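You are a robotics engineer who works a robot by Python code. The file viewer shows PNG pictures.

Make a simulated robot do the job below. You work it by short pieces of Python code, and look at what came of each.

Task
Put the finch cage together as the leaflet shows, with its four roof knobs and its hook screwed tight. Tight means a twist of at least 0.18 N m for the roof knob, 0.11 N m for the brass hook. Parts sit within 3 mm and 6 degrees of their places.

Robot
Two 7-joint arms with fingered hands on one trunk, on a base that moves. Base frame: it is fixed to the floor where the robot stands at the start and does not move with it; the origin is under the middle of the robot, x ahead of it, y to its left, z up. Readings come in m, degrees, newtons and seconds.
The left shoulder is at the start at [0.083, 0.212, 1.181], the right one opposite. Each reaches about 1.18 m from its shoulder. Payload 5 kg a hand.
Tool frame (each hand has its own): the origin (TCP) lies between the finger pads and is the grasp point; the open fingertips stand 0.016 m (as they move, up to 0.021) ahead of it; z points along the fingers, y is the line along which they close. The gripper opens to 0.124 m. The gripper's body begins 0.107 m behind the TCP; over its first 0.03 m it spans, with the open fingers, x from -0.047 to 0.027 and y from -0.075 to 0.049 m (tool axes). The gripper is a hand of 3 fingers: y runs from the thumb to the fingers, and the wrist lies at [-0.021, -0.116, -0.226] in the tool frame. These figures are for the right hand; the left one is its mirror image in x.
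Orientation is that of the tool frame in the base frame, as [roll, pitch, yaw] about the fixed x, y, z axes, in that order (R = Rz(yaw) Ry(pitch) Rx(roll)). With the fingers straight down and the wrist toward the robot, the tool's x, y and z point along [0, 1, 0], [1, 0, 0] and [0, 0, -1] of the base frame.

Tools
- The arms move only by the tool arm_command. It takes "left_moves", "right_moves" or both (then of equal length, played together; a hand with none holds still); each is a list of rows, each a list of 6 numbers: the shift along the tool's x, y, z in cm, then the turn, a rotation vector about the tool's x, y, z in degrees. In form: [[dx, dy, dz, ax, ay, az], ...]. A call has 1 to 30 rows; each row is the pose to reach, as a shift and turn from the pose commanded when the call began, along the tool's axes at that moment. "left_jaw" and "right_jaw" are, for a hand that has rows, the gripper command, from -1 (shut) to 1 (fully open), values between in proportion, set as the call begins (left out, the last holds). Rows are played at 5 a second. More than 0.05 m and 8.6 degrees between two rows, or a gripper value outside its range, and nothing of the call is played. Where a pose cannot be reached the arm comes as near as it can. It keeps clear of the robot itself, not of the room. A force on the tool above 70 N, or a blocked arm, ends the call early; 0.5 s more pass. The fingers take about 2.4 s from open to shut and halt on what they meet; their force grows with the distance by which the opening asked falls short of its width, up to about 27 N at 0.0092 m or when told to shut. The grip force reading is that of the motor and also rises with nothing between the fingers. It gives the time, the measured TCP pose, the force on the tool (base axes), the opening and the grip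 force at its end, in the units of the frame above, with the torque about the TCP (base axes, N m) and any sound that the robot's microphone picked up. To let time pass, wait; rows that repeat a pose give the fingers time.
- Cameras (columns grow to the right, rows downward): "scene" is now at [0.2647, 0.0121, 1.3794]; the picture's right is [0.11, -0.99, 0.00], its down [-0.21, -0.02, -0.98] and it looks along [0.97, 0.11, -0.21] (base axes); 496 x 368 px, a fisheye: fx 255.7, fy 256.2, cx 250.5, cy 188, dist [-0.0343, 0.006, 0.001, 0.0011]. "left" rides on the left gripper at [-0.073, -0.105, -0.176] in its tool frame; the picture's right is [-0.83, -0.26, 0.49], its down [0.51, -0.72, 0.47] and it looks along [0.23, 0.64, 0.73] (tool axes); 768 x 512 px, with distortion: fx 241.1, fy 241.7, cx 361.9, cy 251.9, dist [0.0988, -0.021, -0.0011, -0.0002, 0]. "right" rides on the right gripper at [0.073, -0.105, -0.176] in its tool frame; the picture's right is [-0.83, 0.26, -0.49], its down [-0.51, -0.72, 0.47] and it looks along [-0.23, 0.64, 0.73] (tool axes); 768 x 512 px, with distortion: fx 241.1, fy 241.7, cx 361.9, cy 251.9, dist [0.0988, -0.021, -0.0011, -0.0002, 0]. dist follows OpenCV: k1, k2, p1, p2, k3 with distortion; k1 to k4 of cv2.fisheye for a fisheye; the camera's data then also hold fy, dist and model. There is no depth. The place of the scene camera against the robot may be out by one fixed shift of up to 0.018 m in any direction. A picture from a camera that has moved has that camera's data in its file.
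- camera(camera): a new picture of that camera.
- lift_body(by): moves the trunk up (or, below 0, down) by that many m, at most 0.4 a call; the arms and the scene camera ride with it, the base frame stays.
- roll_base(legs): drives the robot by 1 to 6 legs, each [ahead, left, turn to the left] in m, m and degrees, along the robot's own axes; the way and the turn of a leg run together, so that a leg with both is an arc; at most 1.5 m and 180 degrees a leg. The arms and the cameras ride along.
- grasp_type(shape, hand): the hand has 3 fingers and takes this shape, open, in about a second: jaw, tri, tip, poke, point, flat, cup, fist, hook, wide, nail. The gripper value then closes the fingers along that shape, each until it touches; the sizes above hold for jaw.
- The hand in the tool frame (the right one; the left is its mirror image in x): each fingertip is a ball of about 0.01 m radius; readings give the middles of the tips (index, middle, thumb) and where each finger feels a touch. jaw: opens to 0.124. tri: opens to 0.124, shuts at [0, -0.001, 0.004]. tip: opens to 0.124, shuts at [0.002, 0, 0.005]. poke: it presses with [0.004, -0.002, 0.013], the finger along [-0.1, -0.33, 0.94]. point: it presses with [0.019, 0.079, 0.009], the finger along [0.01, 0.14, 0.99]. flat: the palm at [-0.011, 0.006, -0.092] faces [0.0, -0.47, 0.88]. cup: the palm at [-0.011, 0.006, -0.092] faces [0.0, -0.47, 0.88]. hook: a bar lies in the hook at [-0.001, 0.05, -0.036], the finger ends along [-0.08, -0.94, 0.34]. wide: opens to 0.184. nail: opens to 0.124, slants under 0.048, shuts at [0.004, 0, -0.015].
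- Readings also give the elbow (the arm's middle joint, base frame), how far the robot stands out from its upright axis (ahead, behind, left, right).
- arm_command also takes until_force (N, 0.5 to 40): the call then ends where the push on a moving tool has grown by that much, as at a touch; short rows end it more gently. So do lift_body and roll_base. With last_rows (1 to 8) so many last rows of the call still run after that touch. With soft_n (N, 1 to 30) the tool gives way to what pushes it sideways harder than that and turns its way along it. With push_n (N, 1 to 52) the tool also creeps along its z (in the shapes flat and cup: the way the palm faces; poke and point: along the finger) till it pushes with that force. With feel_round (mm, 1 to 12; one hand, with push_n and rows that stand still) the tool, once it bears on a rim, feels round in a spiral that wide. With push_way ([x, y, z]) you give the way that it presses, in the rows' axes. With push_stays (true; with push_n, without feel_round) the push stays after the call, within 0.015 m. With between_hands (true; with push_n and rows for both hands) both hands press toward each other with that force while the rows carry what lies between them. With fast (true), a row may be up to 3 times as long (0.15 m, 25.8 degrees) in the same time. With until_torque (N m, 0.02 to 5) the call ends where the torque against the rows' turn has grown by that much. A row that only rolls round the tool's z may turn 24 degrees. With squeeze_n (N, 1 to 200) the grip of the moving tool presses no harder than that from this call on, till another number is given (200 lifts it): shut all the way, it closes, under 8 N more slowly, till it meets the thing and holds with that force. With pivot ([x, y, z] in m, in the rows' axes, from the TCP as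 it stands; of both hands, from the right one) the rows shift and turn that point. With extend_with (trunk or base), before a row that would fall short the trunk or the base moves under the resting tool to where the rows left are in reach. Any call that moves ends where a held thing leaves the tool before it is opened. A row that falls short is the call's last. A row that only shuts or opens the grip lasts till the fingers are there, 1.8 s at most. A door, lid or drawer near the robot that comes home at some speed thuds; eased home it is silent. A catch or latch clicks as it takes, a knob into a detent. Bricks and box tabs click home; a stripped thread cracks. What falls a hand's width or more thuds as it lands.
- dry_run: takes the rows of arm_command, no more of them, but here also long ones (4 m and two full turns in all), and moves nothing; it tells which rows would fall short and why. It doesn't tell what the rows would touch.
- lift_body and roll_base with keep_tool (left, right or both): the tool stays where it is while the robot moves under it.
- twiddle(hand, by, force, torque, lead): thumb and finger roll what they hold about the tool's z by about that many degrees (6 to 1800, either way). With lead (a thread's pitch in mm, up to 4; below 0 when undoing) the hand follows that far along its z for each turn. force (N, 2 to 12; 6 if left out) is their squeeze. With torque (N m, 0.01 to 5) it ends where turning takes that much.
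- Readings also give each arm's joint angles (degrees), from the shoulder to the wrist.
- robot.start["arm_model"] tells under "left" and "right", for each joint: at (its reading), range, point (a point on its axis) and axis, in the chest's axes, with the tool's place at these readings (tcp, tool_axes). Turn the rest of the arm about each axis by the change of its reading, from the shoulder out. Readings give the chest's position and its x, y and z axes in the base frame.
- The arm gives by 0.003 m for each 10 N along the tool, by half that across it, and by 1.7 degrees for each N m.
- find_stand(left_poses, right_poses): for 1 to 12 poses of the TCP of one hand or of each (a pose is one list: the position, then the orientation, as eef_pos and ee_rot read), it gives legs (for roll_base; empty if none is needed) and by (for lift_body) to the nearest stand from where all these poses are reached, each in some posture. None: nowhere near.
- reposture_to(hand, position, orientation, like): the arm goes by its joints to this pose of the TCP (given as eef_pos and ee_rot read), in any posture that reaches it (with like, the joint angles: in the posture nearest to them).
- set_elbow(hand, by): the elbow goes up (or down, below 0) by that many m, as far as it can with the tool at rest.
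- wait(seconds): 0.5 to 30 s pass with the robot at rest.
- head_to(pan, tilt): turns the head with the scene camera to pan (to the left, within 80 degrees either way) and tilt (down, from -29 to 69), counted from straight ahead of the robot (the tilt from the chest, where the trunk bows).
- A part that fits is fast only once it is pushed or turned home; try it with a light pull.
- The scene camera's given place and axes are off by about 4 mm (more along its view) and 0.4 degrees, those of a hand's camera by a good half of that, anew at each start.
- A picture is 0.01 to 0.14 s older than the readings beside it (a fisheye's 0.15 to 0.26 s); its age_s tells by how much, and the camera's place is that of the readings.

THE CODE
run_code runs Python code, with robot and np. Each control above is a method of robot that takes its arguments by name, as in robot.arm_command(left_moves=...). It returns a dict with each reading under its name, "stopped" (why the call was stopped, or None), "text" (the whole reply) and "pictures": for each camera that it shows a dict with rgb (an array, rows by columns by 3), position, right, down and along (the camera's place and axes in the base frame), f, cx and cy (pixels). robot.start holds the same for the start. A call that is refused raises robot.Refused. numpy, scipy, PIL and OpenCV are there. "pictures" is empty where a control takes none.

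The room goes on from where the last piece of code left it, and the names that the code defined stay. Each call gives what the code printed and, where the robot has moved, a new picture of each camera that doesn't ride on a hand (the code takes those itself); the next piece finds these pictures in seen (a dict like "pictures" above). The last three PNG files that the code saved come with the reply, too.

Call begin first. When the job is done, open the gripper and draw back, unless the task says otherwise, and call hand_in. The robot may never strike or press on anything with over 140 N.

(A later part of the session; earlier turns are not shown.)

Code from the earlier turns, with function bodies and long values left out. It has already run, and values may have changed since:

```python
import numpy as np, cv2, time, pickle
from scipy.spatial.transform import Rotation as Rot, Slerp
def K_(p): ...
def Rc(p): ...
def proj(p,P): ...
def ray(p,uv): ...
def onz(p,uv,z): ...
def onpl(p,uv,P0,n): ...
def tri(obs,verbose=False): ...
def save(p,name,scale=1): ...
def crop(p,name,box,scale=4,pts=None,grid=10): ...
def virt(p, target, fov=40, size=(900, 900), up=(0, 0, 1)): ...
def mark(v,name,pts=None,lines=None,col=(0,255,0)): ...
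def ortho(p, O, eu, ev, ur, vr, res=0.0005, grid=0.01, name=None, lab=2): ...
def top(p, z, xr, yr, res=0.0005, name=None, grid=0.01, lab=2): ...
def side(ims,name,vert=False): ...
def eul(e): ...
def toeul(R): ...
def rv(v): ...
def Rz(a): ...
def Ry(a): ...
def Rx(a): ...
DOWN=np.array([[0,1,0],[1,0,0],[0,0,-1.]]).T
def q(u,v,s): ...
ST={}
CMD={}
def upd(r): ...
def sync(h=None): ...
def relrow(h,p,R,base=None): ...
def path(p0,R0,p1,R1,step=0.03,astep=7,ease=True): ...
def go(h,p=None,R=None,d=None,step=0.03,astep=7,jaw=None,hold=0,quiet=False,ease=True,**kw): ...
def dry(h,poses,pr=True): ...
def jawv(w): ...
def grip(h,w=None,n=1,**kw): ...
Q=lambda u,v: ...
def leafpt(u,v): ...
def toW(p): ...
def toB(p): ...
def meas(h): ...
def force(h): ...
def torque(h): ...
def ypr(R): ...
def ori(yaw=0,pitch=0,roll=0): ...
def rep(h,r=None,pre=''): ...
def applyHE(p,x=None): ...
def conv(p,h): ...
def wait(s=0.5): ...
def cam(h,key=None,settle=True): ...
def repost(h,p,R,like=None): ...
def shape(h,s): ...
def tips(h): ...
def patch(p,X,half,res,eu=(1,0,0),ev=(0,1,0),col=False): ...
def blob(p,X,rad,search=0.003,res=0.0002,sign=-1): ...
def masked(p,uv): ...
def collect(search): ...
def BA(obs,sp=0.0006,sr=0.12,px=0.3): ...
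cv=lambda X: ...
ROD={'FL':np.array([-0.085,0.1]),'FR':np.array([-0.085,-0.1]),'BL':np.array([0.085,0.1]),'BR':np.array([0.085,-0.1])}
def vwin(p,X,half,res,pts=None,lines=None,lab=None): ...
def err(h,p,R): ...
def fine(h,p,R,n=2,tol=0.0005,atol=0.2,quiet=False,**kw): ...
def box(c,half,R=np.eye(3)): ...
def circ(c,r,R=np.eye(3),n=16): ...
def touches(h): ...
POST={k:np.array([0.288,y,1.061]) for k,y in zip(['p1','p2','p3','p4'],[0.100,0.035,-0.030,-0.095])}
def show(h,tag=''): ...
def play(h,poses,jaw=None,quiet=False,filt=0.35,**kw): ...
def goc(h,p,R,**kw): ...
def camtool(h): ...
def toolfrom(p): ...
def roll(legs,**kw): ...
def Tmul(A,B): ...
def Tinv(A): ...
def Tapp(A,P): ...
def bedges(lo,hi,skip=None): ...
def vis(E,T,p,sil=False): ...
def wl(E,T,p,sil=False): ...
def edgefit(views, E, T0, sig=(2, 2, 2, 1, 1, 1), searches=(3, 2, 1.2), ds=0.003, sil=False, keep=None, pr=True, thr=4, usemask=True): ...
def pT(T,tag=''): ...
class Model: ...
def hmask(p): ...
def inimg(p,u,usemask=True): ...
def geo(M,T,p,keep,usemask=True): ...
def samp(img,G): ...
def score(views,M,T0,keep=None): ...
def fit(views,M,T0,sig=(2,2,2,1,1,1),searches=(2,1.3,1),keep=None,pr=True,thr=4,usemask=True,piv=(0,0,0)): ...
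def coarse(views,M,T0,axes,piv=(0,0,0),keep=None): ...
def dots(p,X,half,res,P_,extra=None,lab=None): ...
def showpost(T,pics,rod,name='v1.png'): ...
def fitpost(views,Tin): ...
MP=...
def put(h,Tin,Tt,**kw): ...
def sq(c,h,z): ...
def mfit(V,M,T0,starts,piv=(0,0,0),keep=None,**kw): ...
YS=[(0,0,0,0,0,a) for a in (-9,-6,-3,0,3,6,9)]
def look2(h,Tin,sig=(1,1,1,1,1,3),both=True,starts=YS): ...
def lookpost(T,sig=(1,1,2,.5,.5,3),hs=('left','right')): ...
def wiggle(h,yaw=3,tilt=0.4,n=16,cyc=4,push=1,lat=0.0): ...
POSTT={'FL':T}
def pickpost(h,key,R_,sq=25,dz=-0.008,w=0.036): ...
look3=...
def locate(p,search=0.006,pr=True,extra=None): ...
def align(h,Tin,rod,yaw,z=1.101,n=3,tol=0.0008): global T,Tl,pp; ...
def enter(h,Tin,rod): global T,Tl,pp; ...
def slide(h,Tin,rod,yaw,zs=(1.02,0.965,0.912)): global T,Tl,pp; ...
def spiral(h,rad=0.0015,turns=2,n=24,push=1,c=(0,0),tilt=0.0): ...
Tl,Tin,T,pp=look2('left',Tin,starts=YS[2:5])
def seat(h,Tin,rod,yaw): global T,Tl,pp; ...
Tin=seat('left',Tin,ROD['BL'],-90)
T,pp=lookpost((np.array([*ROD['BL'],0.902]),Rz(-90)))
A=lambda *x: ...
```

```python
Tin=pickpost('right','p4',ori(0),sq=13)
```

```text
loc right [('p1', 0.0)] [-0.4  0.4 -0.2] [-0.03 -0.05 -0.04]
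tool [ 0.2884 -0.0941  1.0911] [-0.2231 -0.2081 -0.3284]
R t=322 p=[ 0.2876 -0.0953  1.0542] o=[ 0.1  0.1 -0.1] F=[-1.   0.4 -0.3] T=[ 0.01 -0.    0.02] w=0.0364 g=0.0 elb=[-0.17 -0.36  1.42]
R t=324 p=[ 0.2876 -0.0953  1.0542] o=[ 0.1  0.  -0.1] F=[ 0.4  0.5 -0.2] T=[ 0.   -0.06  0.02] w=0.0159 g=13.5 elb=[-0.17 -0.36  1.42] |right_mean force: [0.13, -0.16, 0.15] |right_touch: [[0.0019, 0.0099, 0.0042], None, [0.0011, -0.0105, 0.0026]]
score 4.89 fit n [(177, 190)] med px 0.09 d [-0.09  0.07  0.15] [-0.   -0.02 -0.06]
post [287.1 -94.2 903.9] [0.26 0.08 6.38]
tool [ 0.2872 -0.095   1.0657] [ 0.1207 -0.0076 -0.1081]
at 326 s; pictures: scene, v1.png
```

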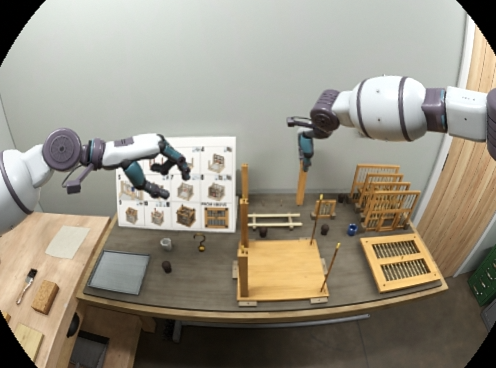

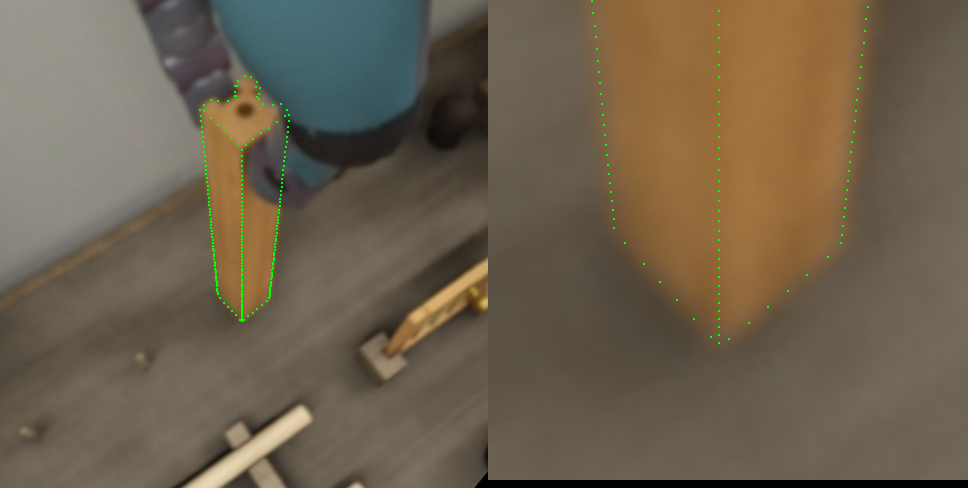

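```python
go('right',d=(0,0,0.02),step=0.01,quiet=True)
go('right',(0.26,-0.095,1.28),ori(0),step=0.025,quiet=True)
go('right',(0.15,-0.1,1.28),ori(90),astep=6,quiet=True)
pt,Rt=Tmul((np.array([*ROD['BR'],1.112]),Rz(180)),Tinv(Tin))
goc('right',pt,Rt,astep=6)
goc('left',(0.15,0.05,1.16),ori(-75,35))
Tl,Tin,T,pp=look3('right',Tin); showpost(T,pp,ROD['BR'])
```

```text
R t=340 p=[ 0.085  -0.0987  1.2724] o=[ -0.3  -0.3 173.4] F=[-1.1 -0.2  0. ] T=[ 0.03  0.01 -0.01] w=0.0101 g=12.9 elb=[-0.18 -0.32  1.5 ] |right_touch: [[0.0014, 0.0128, 0.0036], None, [0.0011, -0.0074, 0.0031]]
L t=343 p=[0.1519 0.0499 1.1587] o=[  0.  -34.9 -74.9] F=[-0.4  0.1  0.3] T=[ 0.01 -0.02  0.  ] w=0.0413 g=0.1 elb=[-0.21  0.56  1.2 ]
loc right [('s1', 0.3), ('s2', 0.2), ('s4', 0.2), ('s6', 0.9), ('knot', 0.2), ('h1', 0.0), ('h3', 0.2)] [-0.2  0.5  0.3] [-0.07  0.03  0.04]
loc left [('s2', 0.1), ('s4', 0.1), ('s6', 0.1), ('knot', 0.9), ('h1', 0.1), ('h3', 0.1), ('p1', 0.1)] [-0.1 -0.5 -1.6] [-0.06  0.07  0.02]
coarse 11.33 [ 0.  0.  0. -3.  1.  0.]
score 16.29 fit n [(178, 180), (411, 414)] med px 0.24 d [-0.    0.02  0.01] [-0.01  0.   -0.  ]
post [  88.4  -87.5 1110.3] [ -4.45   2.11 178.34]
at 343 s; pictures: scene, v1.png
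```

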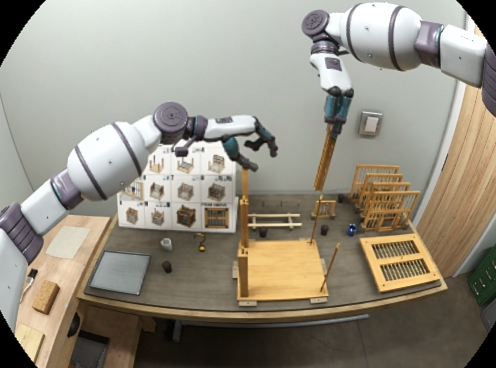

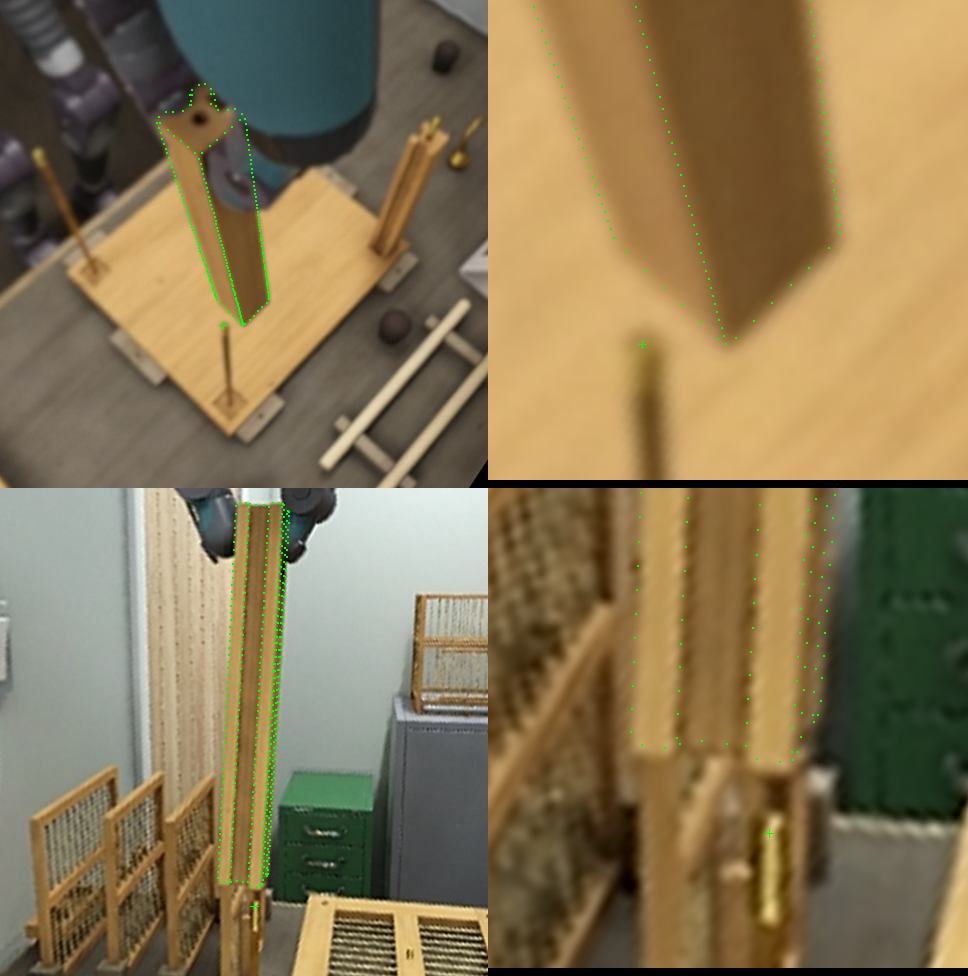

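```python
grip('right',None,squeeze_n=8)
Tl,Tin,T,pp=look2('right',Tin)
Tin=align('right',Tin,ROD['BR'],180,n=4,tol=0.0007)
def enter(h,Tin,rod):
    global Tl,T,pp
    CMD[h]=Tl
    go(h,d=(*((rod-T[0][:2])*0.7),-0.003),filt=0,quiet=True)
    for i in range(4):
        r=go(h,d=(0,0,-0.03-(CMD[h][0][2]-Tl[0][2])+(1.1-T[0][2])),step=0.002,until_force=2.5,filt=0,ease=False,quiet=True)
        Tl,Tin,T,pp=look2(h,Tin,starts=YS[2:5])
        if not r['stopped']: return Tin,True
        if np.linalg.norm(T[0][:2]-rod)>0.0025: return Tin,False
        CMD[h]=Tl
        go(h,d=(*((rod-T[0][:2])*0.7),0.0012),filt=0,quiet=True,hold=1)
        spiral(h,0.0013,1.5,12,push=1.2)
        Tl,Tin,T,pp=look2(h,Tin,starts=YS[2:5]); CMD[h]=Tl
        if T[0][2]<1.074: return Tin,True
    return Tin,False
Tin,ok=enter('right',Tin,ROD['BR']); print(ok)
showpost(T,pp,ROD['BR'])
```

```text
R t=344 p=[ 0.0845 -0.1     1.2719] o=[ -0.3  -0.3 173.4] F=[-0.  -0.1 -0.5] T=[0.03 0.04 0.  ] w=0.0112 g=3.7 elb=[-0.18 -0.32  1.5 ] |right_mean force: [-0.16, 0.33, -0.4] |right_touch: [[0.0018, 0.013, 0.0035], None, [0.0016, -0.006, 0.003]]
score 16.27 fit n [(179, 180), (410, 414)] med px 0.25 d [-0.02  0.03  0.04] [-0.01 -0.    0.05]
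post [  89.3  -83.5 1110.9] [ -6.09   2.26 176.49]
tool [ 0.0862 -0.0998  1.2727] [ -0.3384  -0.3731 173.3543]
score 17.11 fit n [(183, 184), (412, 414)] med px 0.25 d [-0.01  0.01  0.03] [-0.   -0.    0.02]
post [  83.   -98.8 1103.4] [  -0.47   -0.85 -178.92]
tool [ 0.0895 -0.0991  1.2657] [  5.9779  -2.2105 177.0855]
score 16.95 fit n [(178, 181), (414, 414)] med px 0.24 d [0.01 0.01 0.06] [-0.01  0.01  0.02]
post [  84.7 -100.1 1101.2] [   0.01    0.1  -179.92]
tool [ 0.0884 -0.0992  1.2634] [  6.4009  -1.1667 176.0601]
R t=352 p=[ 0.0872 -0.1008  1.2541] o=[  6.4  -1.5 175.7] F=[1.2 0.6 0.3] T=[ 0.03 -0.02  0.  ] w=0.0113 g=5.7 elb=[-0.18 -0.27  1.52] STOP:stopped in row 4 (right hand): the force on the tool changed by as much as was asked; the commanded pose now lies on the row's line, as far along as the tool got |right_touch: [[0.0019, 0.0129, 0.0029], None, [0.0008, -0.0059, 0.004]] |stopped in row 4 (right hand): the force on the tool changed by as much as was asked; the commanded pose now lies on the row's line, as far along as the tool got
score 14.03 fit n [(162, 176), (386, 414)] med px 0.26 d [ 0.05 -0.04 -0.05] [ 0.13  0.22 -0.05]
post [  87.1 -101.9 1094.5] [  -0.18    0.76 -178.58]
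tool [ 0.0882 -0.1011  1.2548] [  6.2882  -1.3525 175.6228]
False
at 352 s; pictures: scene, v1.png
```

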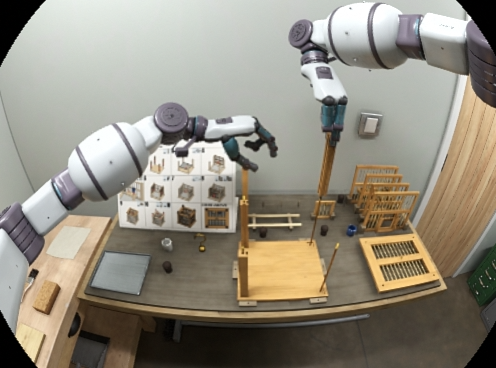

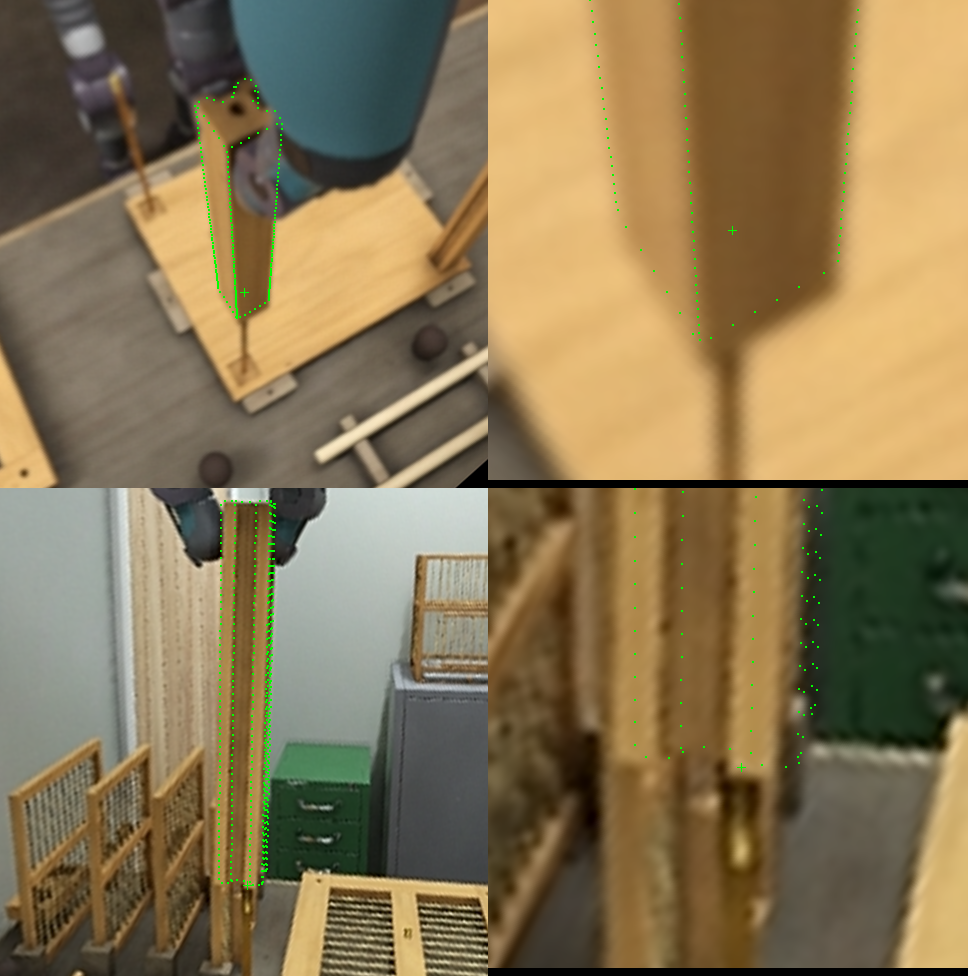

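```python
CMD['right']=Tl
grip('right',None,squeeze_n=14)
go('right',d=(0,0,0.008),step=0.003,filt=0)
Tl,Tin,T,pp=look3('right',Tin)
Tin=align('right',Tin,ROD['BR'],180,z=1.097,n=4,tol=0.0007); rep('right'); showpost(T,pp,ROD['BR'])
```

```text
R t=354 p=[ 0.088  -0.0995  1.257 ] o=[  6.4  -1.5 175.7] F=[-0.2  0.2 -0.5] T=[ 0.01 -0.04 -0.01] w=0.0083 g=9.8 elb=[-0.17 -0.27  1.52] |right_mean force: [0.01, -0.14, 0.62] |right_touch: [[0.0019, 0.013, 0.0053], None, [0.001, -0.0061, 0.0044]]
R t=356 p=[ 0.0876 -0.0981  1.2662] o=[  6.4  -1.5 175.7] F=[ 1.  -0.2 -0.3] T=[0.04 0.02 0.  ] w=0.0086 g=14.1 elb=[-0.18 -0.26  1.53] |right_touch: [[0.0026, 0.0132, 0.0042], None, [0.0002, -0.0055, 0.0039]]
loc right [('s1', 0.2), ('s2', 0.1), ('s4', 0.2), ('knot', 0.7), ('h1', 0.1), ('h3', 0.2)] [ 0.4 -0.1  0.4] [ 0.04  0.1  -0.1 ]
loc left [('s2', 0.1), ('s4', 0.2), ('s6', 0.1), ('knot', 0.8), ('h1', 0.0), ('h3', 0.2), ('p1', 0.1)] [ 0.3 -0.4 -1.2] [-0.12  0.03 -0.05]
coarse 15.38 [0.  0.  0.  2.2 1.  0. ]
score 16.40 fit n [(179, 181), (410, 414)] med px 0.24 d [ 0.02 -0.01  0.02] [-0.    0.01 -0.04]
post [  91.5 -106.5 1105.2] [   2.17    2.11 -178.86]
score 16.12 fit n [(179, 179), (413, 414)] med px 0.24 d [ 0.01 -0.   -0.02] [-0.01  0.   -0.06]
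post [  85.5  -99.9 1096.5] [  0.16   0.31 179.94]
tool [ 0.0893 -0.0988  1.2571] [  4.3484  -3.4765 174.6083]
R t=358 p=[ 0.0879 -0.0991  1.2566] o=[  4.6  -3.4 174.7] F=[0.6 0.3 0.1] T=[ 0.03 -0.    0.01] w=0.0086 g=14.1 elb=[-0.18 -0.27  1.53]
at 358 s; pictures: scene, v1.png
```

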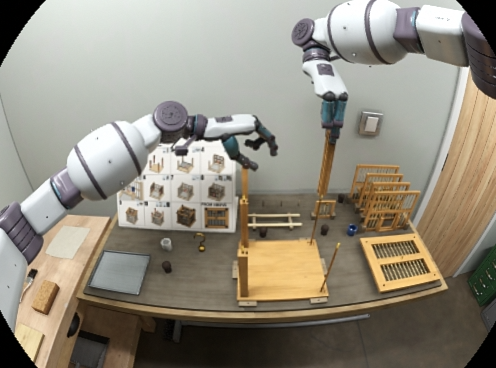

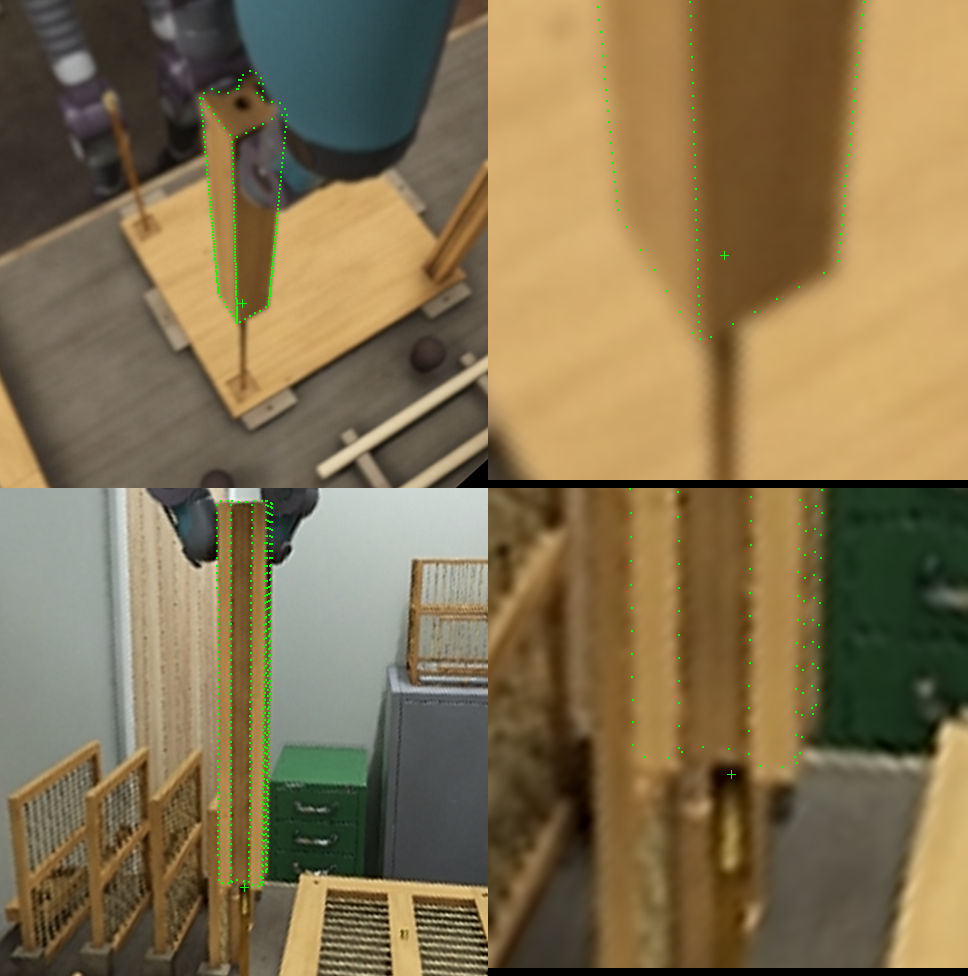

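```python
def enter(h,Tin,rod):
    global Tl,T,pp
    for i in range(4):
        CMD[h]=Tl
        r=go(h,d=(0,0,1.070-T[0][2]),step=0.001,until_force=2,filt=0,ease=False,quiet=True)
        Tl,Tin,T,pp=look2(h,Tin,starts=YS[2:5])
        if not r['stopped']: return Tin,True
        if np.linalg.norm(T[0][:2]-rod)>0.002: return Tin,False
        CMD[h]=Tl
        go(h,d=(*((rod-T[0][:2])*0.7),0.0012),filt=0,quiet=True,hold=1)
        spiral(h,0.0013,1.5,12,push=1.2)
        Tl,Tin,T,pp=look2(h,Tin,starts=YS[2:5]); CMD[h]=Tl
        if T[0][2]<1.074: return Tin,True
    return Tin,False
Tin,ok=enter('right',Tin,ROD['BR']); print(ok)
if ok: Tin,r=slide('right',Tin,ROD['BR'],180,zs=(1.02,0.965,0.913))
showpost(T,pp,ROD['BR'])
```

```text
score 16.40 fit n [(179, 180), (428, 432)] med px 0.24 d [ 0.   -0.02  0.02] [0.01 0.   0.03]
post [  85.6 -100.8 1070. ] [  0.37   0.4  179.83]
tool [ 0.0892 -0.0992  1.2308] [  4.3528  -3.4575 174.5877]
True
R t=368 p=[ 0.089  -0.0986  1.1816] o=[  4.1  -3.9 175. ] F=[ 0.1 -0.7 -0.6] T=[-0.01 -0.01  0.  ] w=0.0085 g=14.1 elb=[-0.16 -0.29  1.47] |right_touch: [[0.0016, 0.0137, 0.0058], None, [0.002, -0.006, 0.0041]]
score 15.61 fit n [(178, 180), (429, 432)] med px 0.21 d [ 0.    0.   -0.04] [0.01 0.01 0.01]
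post [  85.8 -100.3 1020.2] [  0.65   0.47 179.8 ]
tool [ 0.0894 -0.0981  1.1812] [  4.1799  -3.8299 174.8995]
R t=372 p=[ 0.0889 -0.1001  1.1272] o=[  3.7  -4.4 174.9] F=[-0.4 -0.1  0.2] T=[ 0.01 -0.    0.05] w=0.0085 g=14.2 elb=[-0.15 -0.3   1.43] |right_touch: [[0.0022, 0.0124, 0.0035], None, [0.0018, -0.0056, 0.0041]]
score 15.58 fit n [(180, 181), (424, 432)] med px 0.24 d [-0.03  0.06  0.23] [-0.    0.    0.15]
post [  84.4 -101.1  965.4] [ -0.19  -0.66 179.34]
tool [ 0.09   -0.1009  1.1253] [  3.6228  -4.4974 174.9091]
R t=375 p=[ 0.0879 -0.0989  1.0718] o=[  3.7  -3.9 175.9] F=[ 0.3 -0.3 -1.2] T=[ 0.01 -0.    0.  ] w=0.0077 g=6.4 elb=[-0.14 -0.3   1.41] |right_touch: [[0.0019, 0.0117, 0.0049], None, [0.0022, -0.0073, 0.0037]]
score 14.96 fit n [(178, 183), (425, 432)] med px 0.22 d [ 0.02 -0.02 -0.01] [-0.02  0.   -0.05]
post [  84.3 -100.2  912.2] [   0.06   -0.31 -179.67]
tool [ 0.0888 -0.0992  1.0727] [  3.6041  -3.8526 175.889 ]
at 375 s; pictures: scene, v1.png
```

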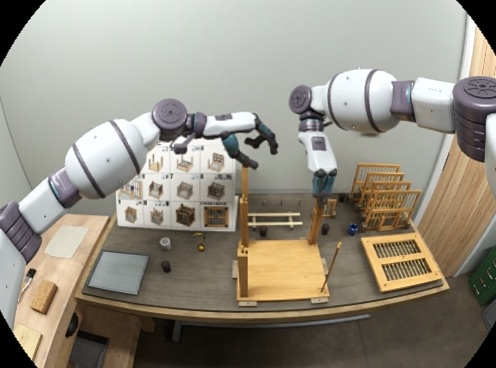

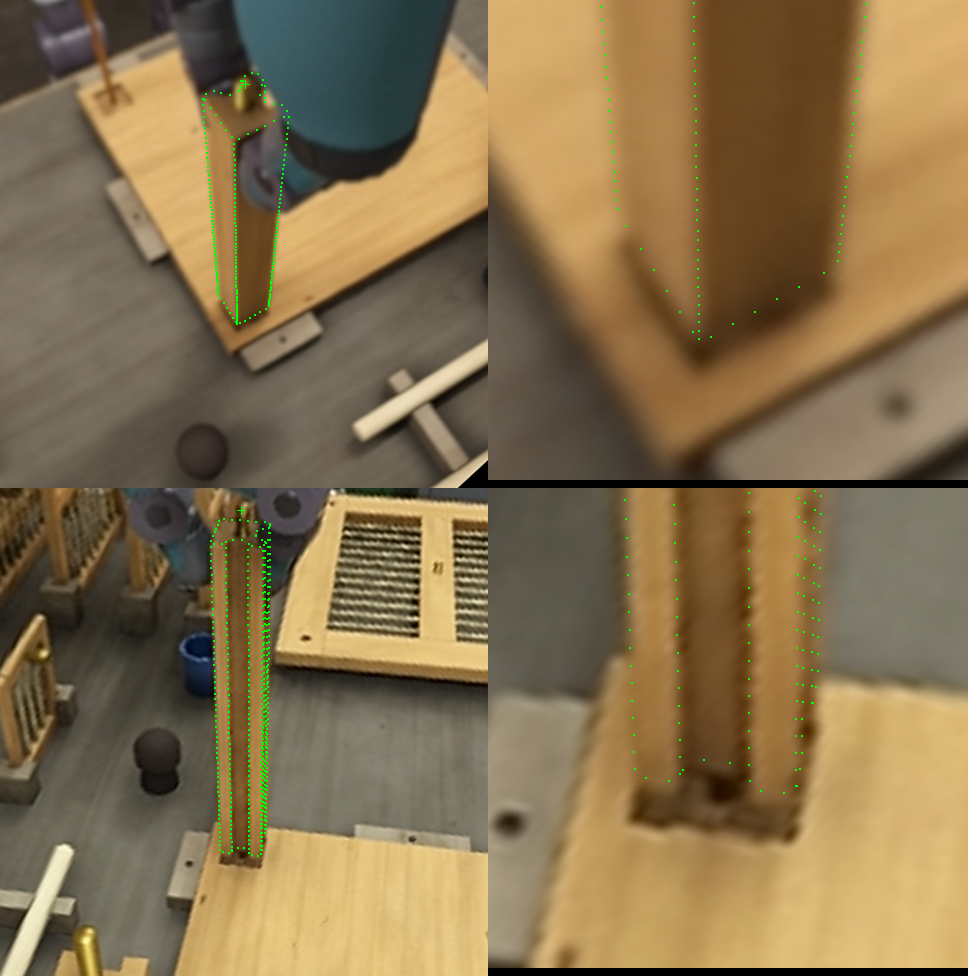

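```python
Tin=seat('right',Tin,ROD['BR'],180); showpost(T,pp,ROD['BR'],'v2.png')
if T[0][2]<0.9037:
    grip('right',0.04,n=2,quiet=True)
    go('right',d=(0,0,0.065),quiet=True)
    T,pp=lookpost((np.array([*ROD['BR'],0.902]),Rz(180))); showpost(T,pp,ROD['BR']); POSTT['BR']=T
```

```text
R t=377 p=[ 0.0876 -0.1001  1.0676] o=[  3.8  -3.9 176. ] F=[ 0.5 -0.7 -0.9] T=[-0.01  0.01  0.01] w=0.0082 g=6.4 elb=[-0.14 -0.3   1.4 ] STOP:stopped in row 6 (right hand): the force on the tool changed by as much as was asked; the commanded pose now lies on the row's line, as far along as the tool got |right_touch: [[0.0018, 0.0115, 0.0051], None, [0.0028, -0.0069, 0.0041]] |stopped in row 6 (right hand): the force on the tool changed by as much as was asked; the commanded pose now lies on the row's line, as far along as the tool got
score 15.15 fit n [(183, 187), (426, 432)] med px 0.19 d [ 0.03 -0.03  0.05] [ 0.01  0.01 -0.05]
post [ 84.2 -99.9 906.6] [   0.04   -0.11 -179.84]
tool [ 0.0882 -0.0992  1.0672] [  3.6227  -3.8846 175.8929]
R t=383 p=[ 0.0883 -0.099   1.0664] o=[  3.5  -3.9 175.9] F=[-0.5 -0.5 -0.2] T=[0.01 0.02 0.01] w=0.0098 g=6.3 elb=[-0.14 -0.31  1.39] |right_touch: [[0.0015, 0.0129, 0.0058], None, [0.0013, -0.0072, 0.0043]]
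score 14.67 fit n [(159, 185), (424, 432)] med px 0.23 d [-0.02  0.18 -0.08] [-0.04 -0.    0.05]
post [  85.5 -101.4  905.4] [   0.26   -0.09 -174.23]
tool [ 0.0886 -0.0985  1.066 ] [  3.4195  -3.8392 176.0107]
R t=389 p=[ 0.0874 -0.0998  1.0633] o=[  3.7  -4.  175.6] F=[ 0.2 -0.1  1.3] T=[-0.01  0.   -0.03] w=0.0085 g=12.0 elb=[-0.14 -0.31  1.36] |right_touch: [[0.0019, 0.012, 0.0042], None, [0.0007, -0.007, 0.0043]]
score 15.17 fit n [(181, 186), (429, 432)] med px 0.20 d [ 0.12 -0.2   0.31] [ 0.06  0.02 -0.37]
post [ 84.4 -99.8 903.1] [   0.05   -0.09 -179.14]
tool [ 0.0879 -0.0988  1.0624] [  3.5293  -3.9991 175.6736]
score 15.02 fit n [(432, 432), (204, 209)] med px 0.24 d [-0.   -0.   -0.01] [ 0.01  0.02 -0.01]
post [ 85.3 -99.8 902.6] [   0.09   -0.12 -179.5 ]
top [  85.6  -99.6 1071.1]
at 394 s; pictures: scene, v2.png, v1.png
```

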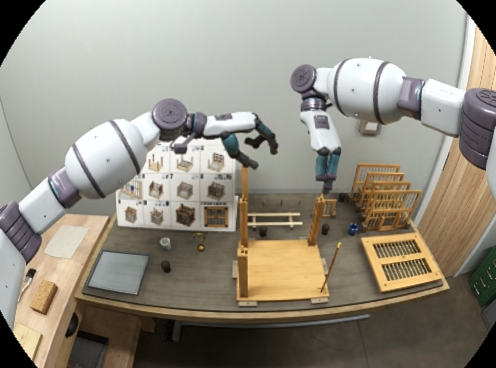

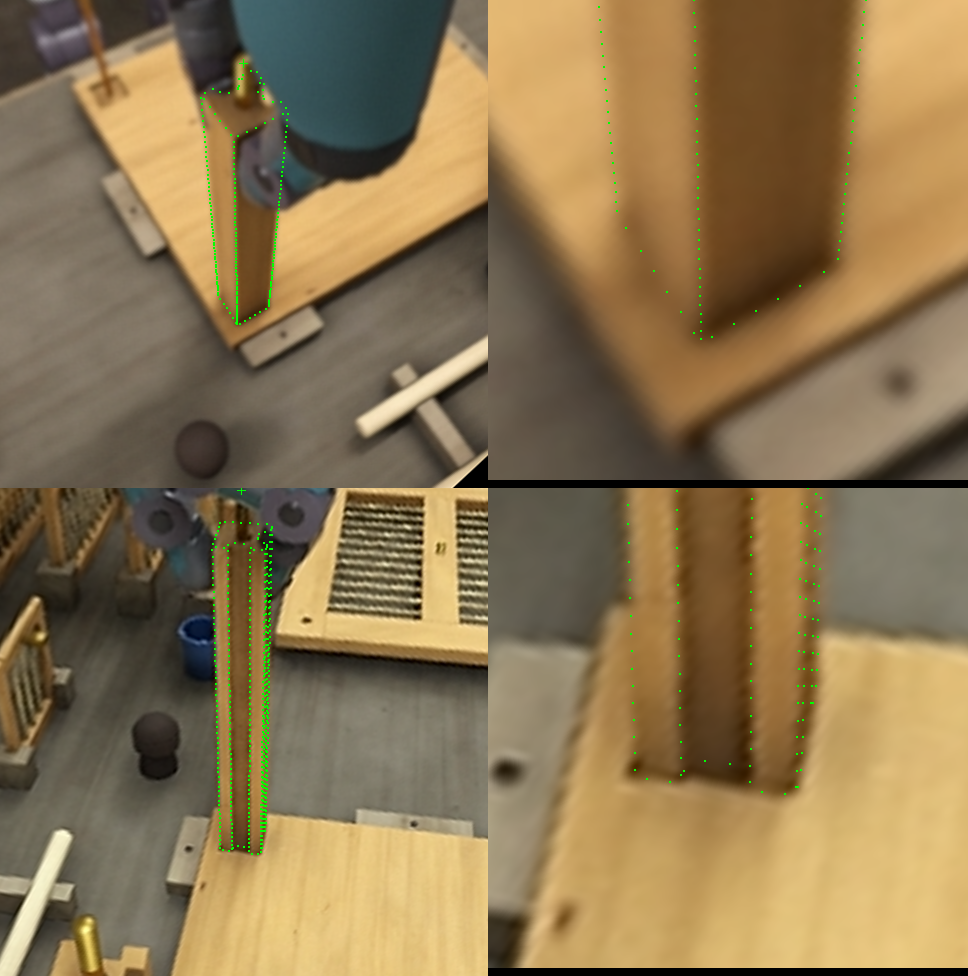

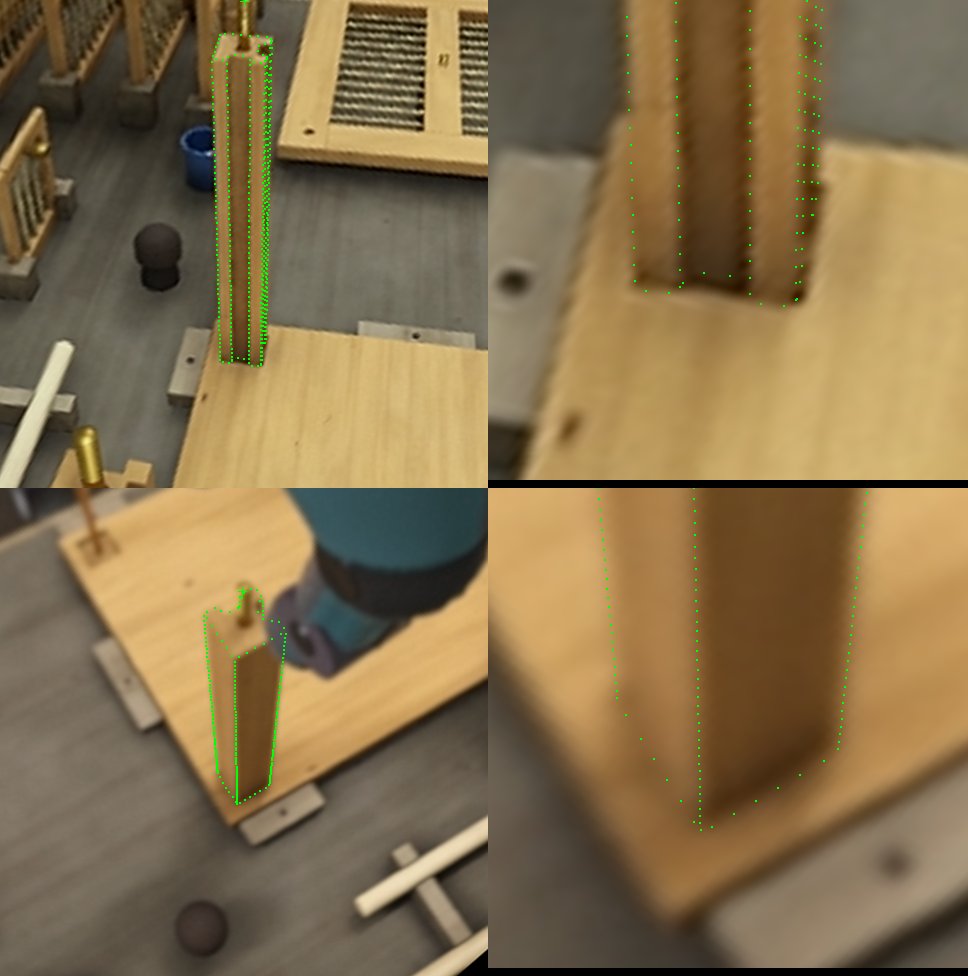

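```python
go('left',(-0.02,0.27,1.17),ori(-60,30),quiet=True)
go('right',(0.12,-0.1,1.17),ori(170),quiet=True)
go('right',(0.14,-0.08,1.17),ori(85),astep=8,quiet=True)
go('right',(0.18,0.0,1.15),ori(0,0,12),astep=8,quiet=True)
goc('right',(0.288,0.06,1.11),ori(0,0,12))
p=locate(cam('right')); save(p,'v1.png',1.5)
r=dry('right',[(A(0.288,0.1,1.09),ori(0,0,12)),(A(0.288,0.1,1.05),ori(0,0,12)),(A(0.26,0.06,1.28),ori(0,0,12)),(A(-0.085,-0.1,1.28),ori(90,0,12)),(A(-0.085,-0.1,1.06),ori(90,0,12))])
```

```text
R t=407 p=[0.2881 0.0592 1.1101] o=[12.   0.  -0.2] F=[ 0.6 -0.1 -0.4] T=[0.02 0.02 0.02] w=0.0402 g=0.2 elb=[-0.15 -0.29  1.44]
loc right [('p1', 0.0)] [0.6 0.4 0. ] [-0.04  0.06 -0.02]
every row is in reach
right fingertips at the last pose, as now bent (base frame): [[0.712, -0.108, 1.054], [0.741, -0.139, 1.112], [0.721, -0.168, 1.056]]
at 407 s; pictures: scene, v1.png
```

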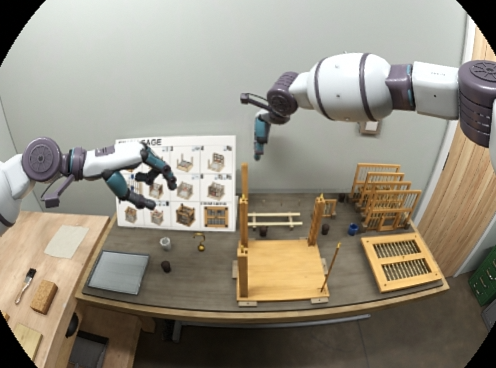

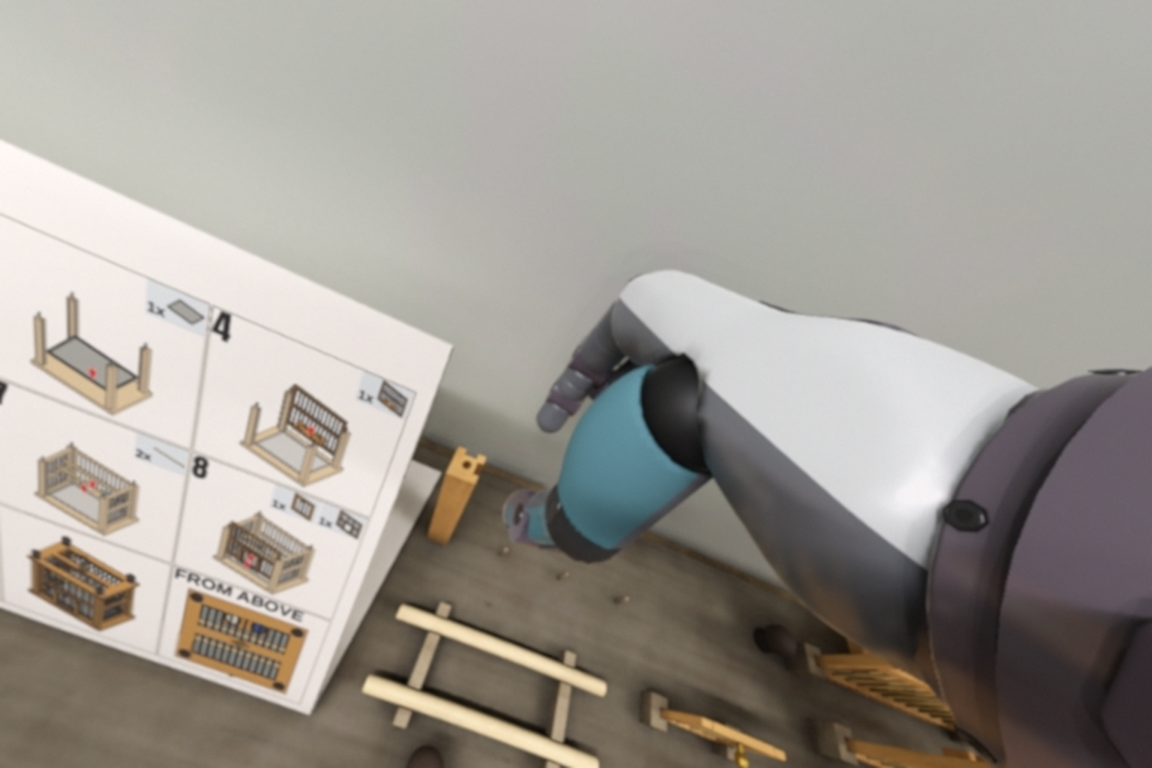

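```python
POST['p1']=POST['p1']-[0,0.001,0]
Tin=pickpost('right','p1',ori(0,0,12),sq=12,dz=-0.009)
```

```text
no landmarks
tool [0.2885 0.0997 1.0891] [12.0547 -0.1554 -0.1255]
R t=411 p=[0.2876 0.0991 1.0528] o=[11.9  0.1  0.3] F=[-0.2  0.  -0.6] T=[-0.06  0.02 -0.03] w=0.0402 g=0.0 elb=[-0.13 -0.26  1.41]
R t=413 p=[0.2876 0.099  1.0529] o=[11.9  0.1  0.3] F=[-1.2  0.5  0.5] T=[-0.04  0.02 -0.01] w=0.0136 g=11.7 elb=[-0.13 -0.26  1.41] |right_mean force: [-0.18, -0.05, 0.39] |right_touch: [[0.0026, 0.0076, 0.0056], None, [0.0015, -0.0127, 0.0038]]
no landmarks
no landmarks
score 5.12 fit n [(153, 167)] med px 0.14 d [-0.38  0.75  0.42] [-0.3  -0.07 -0.3 ]
post [286.2 101.3 909.9] [0.71 0.42 8.74]
tool [0.2889 0.0985 1.0654] [11.9535 -0.0725  0.2993]
at 416 s; pictures: scene, v1.png
```

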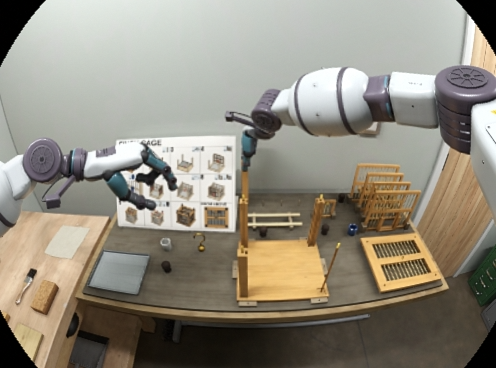

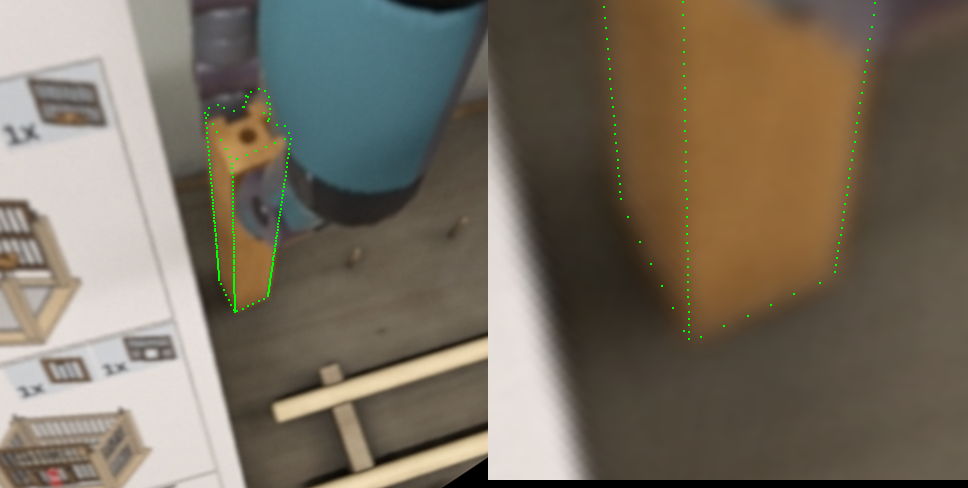

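```python
Tin=Tmul(Tinv(Tl),(np.array([0.288,0.0995,0.905]),Rz(7)))
go('right',d=(0,-0.002,0.015),step=0.008,quiet=True)
go('right',d=(-0.01,-0.04,0.02),step=0.015,quiet=True)
go('right',(0.25,0.02,1.285),step=0.025,quiet=True)
pt,Rt=Tmul((np.array([*ROD['FR'],1.118]),Rz(90)),Tinv(Tin))
goc('right',pt,Rt,astep=6)
goc('left',(0.04,0.03,1.16),ori(-85,35))
def look3(h,Tin,rng=5):
    o='right' if h=='left' else 'left'
    a=locate(cam(h)); Tl=toolfrom(a); V=[(a,Tl),(locate(cam(o,None,False)),Tl)]
    T1=coarse(V,MP,Tin,{3:np.arange(-rng,rng+.1,0.4),4:np.arange(-rng,rng+.1,0.4)},piv=(0,0,0.158))
    Tin=mfit(V,MP,T1,YS,sig=(1,1,1,1,1,3),piv=(0,0,0.158)); T=Tmul(Tl,Tin); pT(T,'post'); return Tl,Tin,T,[v[0] for v in V]
Tl,Tin,T,pp=look3('right',Tin); showpost(T,pp,ROD['FR'])
```

```text
R t=426 p=[ 0.0863 -0.3245  1.2754] o=[   3.3   -3.9 -101.5] F=[-0.6 -0.3 -1.4] T=[ 0.    0.03 -0.03] w=0.0125 g=12.0 elb=[-0.28 -0.44  1.53] |right_touch: [[0.0038, 0.0078, 0.0051], None, [0.0022, -0.0122, 0.0048]]
L t=429 p=[0.0395 0.0272 1.1607] o=[  0.  -34.8 -84.7] F=[ 0.8  0.7 -0.8] T=[-0.01 -0.05 -0.02] w=0.0413 g=0.0 elb=[-0.23  0.59  1.19]
loc right [('h1', 0.1), ('h3', 0.1)] [ 0.3  0.2 -0. ] [-0.15  0.2   0.01]
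loc left [('s2', 0.1), ('s4', 0.2), ('s6', 0.2), ('knot', 0.4), ('h1', 0.1), ('h3', 0.1)] [ 0.3  0.1 -1.4] [-0.08  0.1  -0.07]
coarse 2.76 [0.  0.  0.  1.8 5.  0. ]
score 3.11 fit n [(127, 308)] med px 0.25 d [-0.03  0.17 -0.16] [-0.13 -0.26 -0.56]
post [ -90.9 -112.9 1120.6] [ 0.63  5.47 74.74]
at 430 s; pictures: scene, v1.png
```

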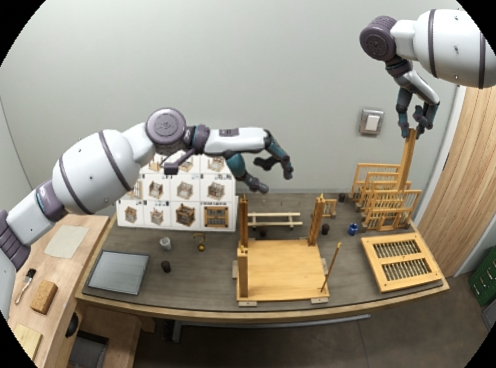

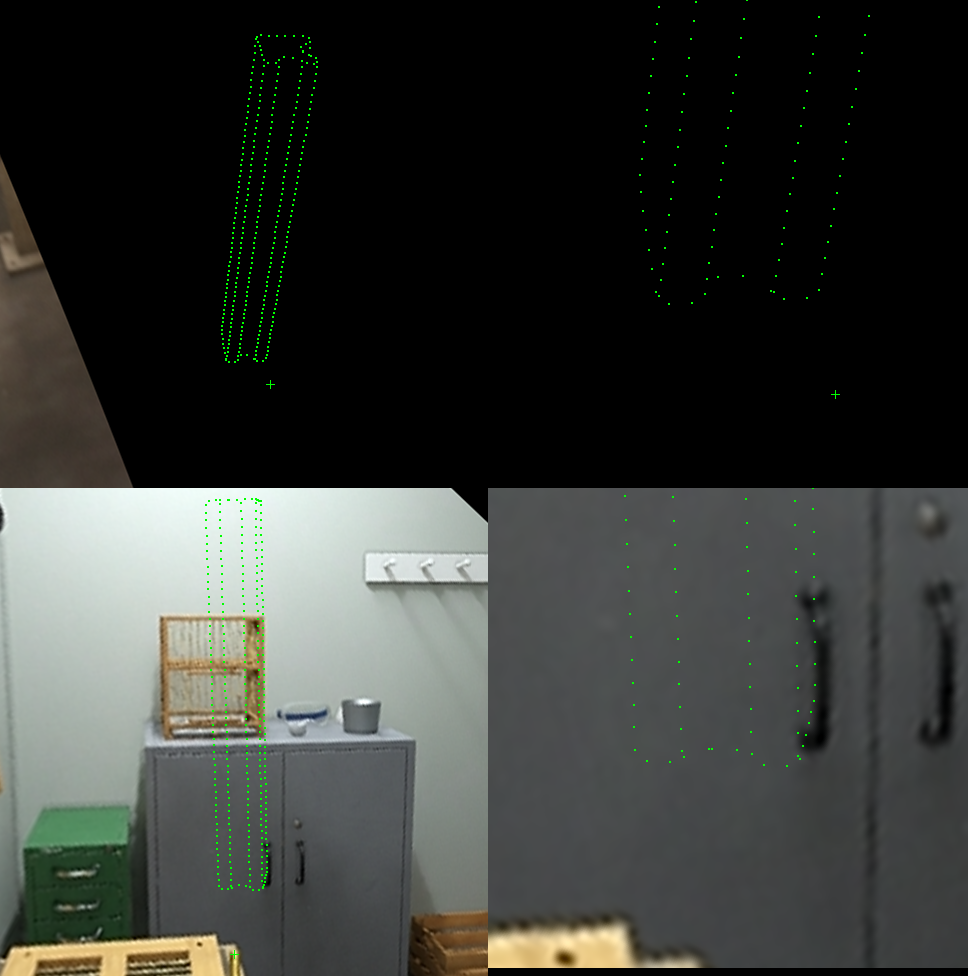

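```python
Tl=(A(0.2889,0.0985,1.0654),Rot.from_euler('xyz',[11.95,-0.07,0.3],degrees=True).as_matrix()@DOWN)
Tin=Tmul(Tinv(Tl),(np.array([0.288,0.0995,0.905]),Rz(7))); pT(Tin)
go('left',(0.04,0.10,1.17),ori(-85,35),quiet=True)
go('right',(0.03,-0.25,1.285),ori(-10,0,8),astep=6,quiet=True)
pt,Rt=Tmul((np.array([*ROD['FR'],1.118]),Rz(90)),Tinv(Tin)); print(pt,ypr(Rt))
r=dry('right',[(pt,Rt),(pt-[0,0,0.22],Rt)],False); print(r['text'][:150])
assert 'every row' in r['text']
goc('right',pt,Rt,astep=6)
goc('left',(0.04,0.03,1.16),ori(-85,35))
Tl,Tin,T,pp=look3('right',Tin); showpost(T,pp,ROD['FR'])
```

```text
[-32.2  -1.1 157.1] [168.14  -1.45  83.46]
[-0.0839 -0.0992  1.2784] [11.95 -0.07 83.3 ]
every row is in reach
right fingertips at the last pose, as now bent (base frame): [[0.714, -0.124, 1.054], [0.745, -0.139, 1.126], [0.718, -0.158, 1.
R t=440 p=[-0.0858 -0.0997  1.2786] o=[12.  -0.2 83.1] F=[ 0.5  0.2 -0.3] T=[-0.03  0.02  0.  ] w=0.0118 g=5.2 elb=[-0.34 -0.53  1.42] |right_touch: [[0.0017, 0.0065, 0.0057], None, [0.0012, -0.0129, 0.0037]]
L t=442 p=[0.0383 0.0295 1.1603] o=[ -0.1 -35.2 -85.2] F=[ 0.1 -0.7  0.5] T=[ 0.03 -0.   -0.01] w=0.0413 g=0.0 elb=[-0.23  0.59  1.19]
loc right [('s4', 0.1), ('s5', 0.2), ('s6', 0.0), ('knot', 0.5)] [ 0.6  0.3 -0.3] [-0.1   0.14 -0.08]
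loc left [('s2', 0.1), ('s4', 0.1), ('s6', 0.2), ('knot', 0.5), ('h1', 0.1), ('h3', 0.2)] [ 0.2  0.8 -0.1] [-0.18  0.05  0.  ]
coarse 16.14 [0.  0.  0.  2.2 2.2 0. ]
score 17.39 fit n [(181, 190), (411, 416)] med px 0.20 d [-0.02  0.05  0.03] [-0.05 -0.04  0.2 ]
post [ -91.  -105.5 1116.1] [ 1.74  2.01 89.79]
at 443 s; pictures: scene, v1.png
```

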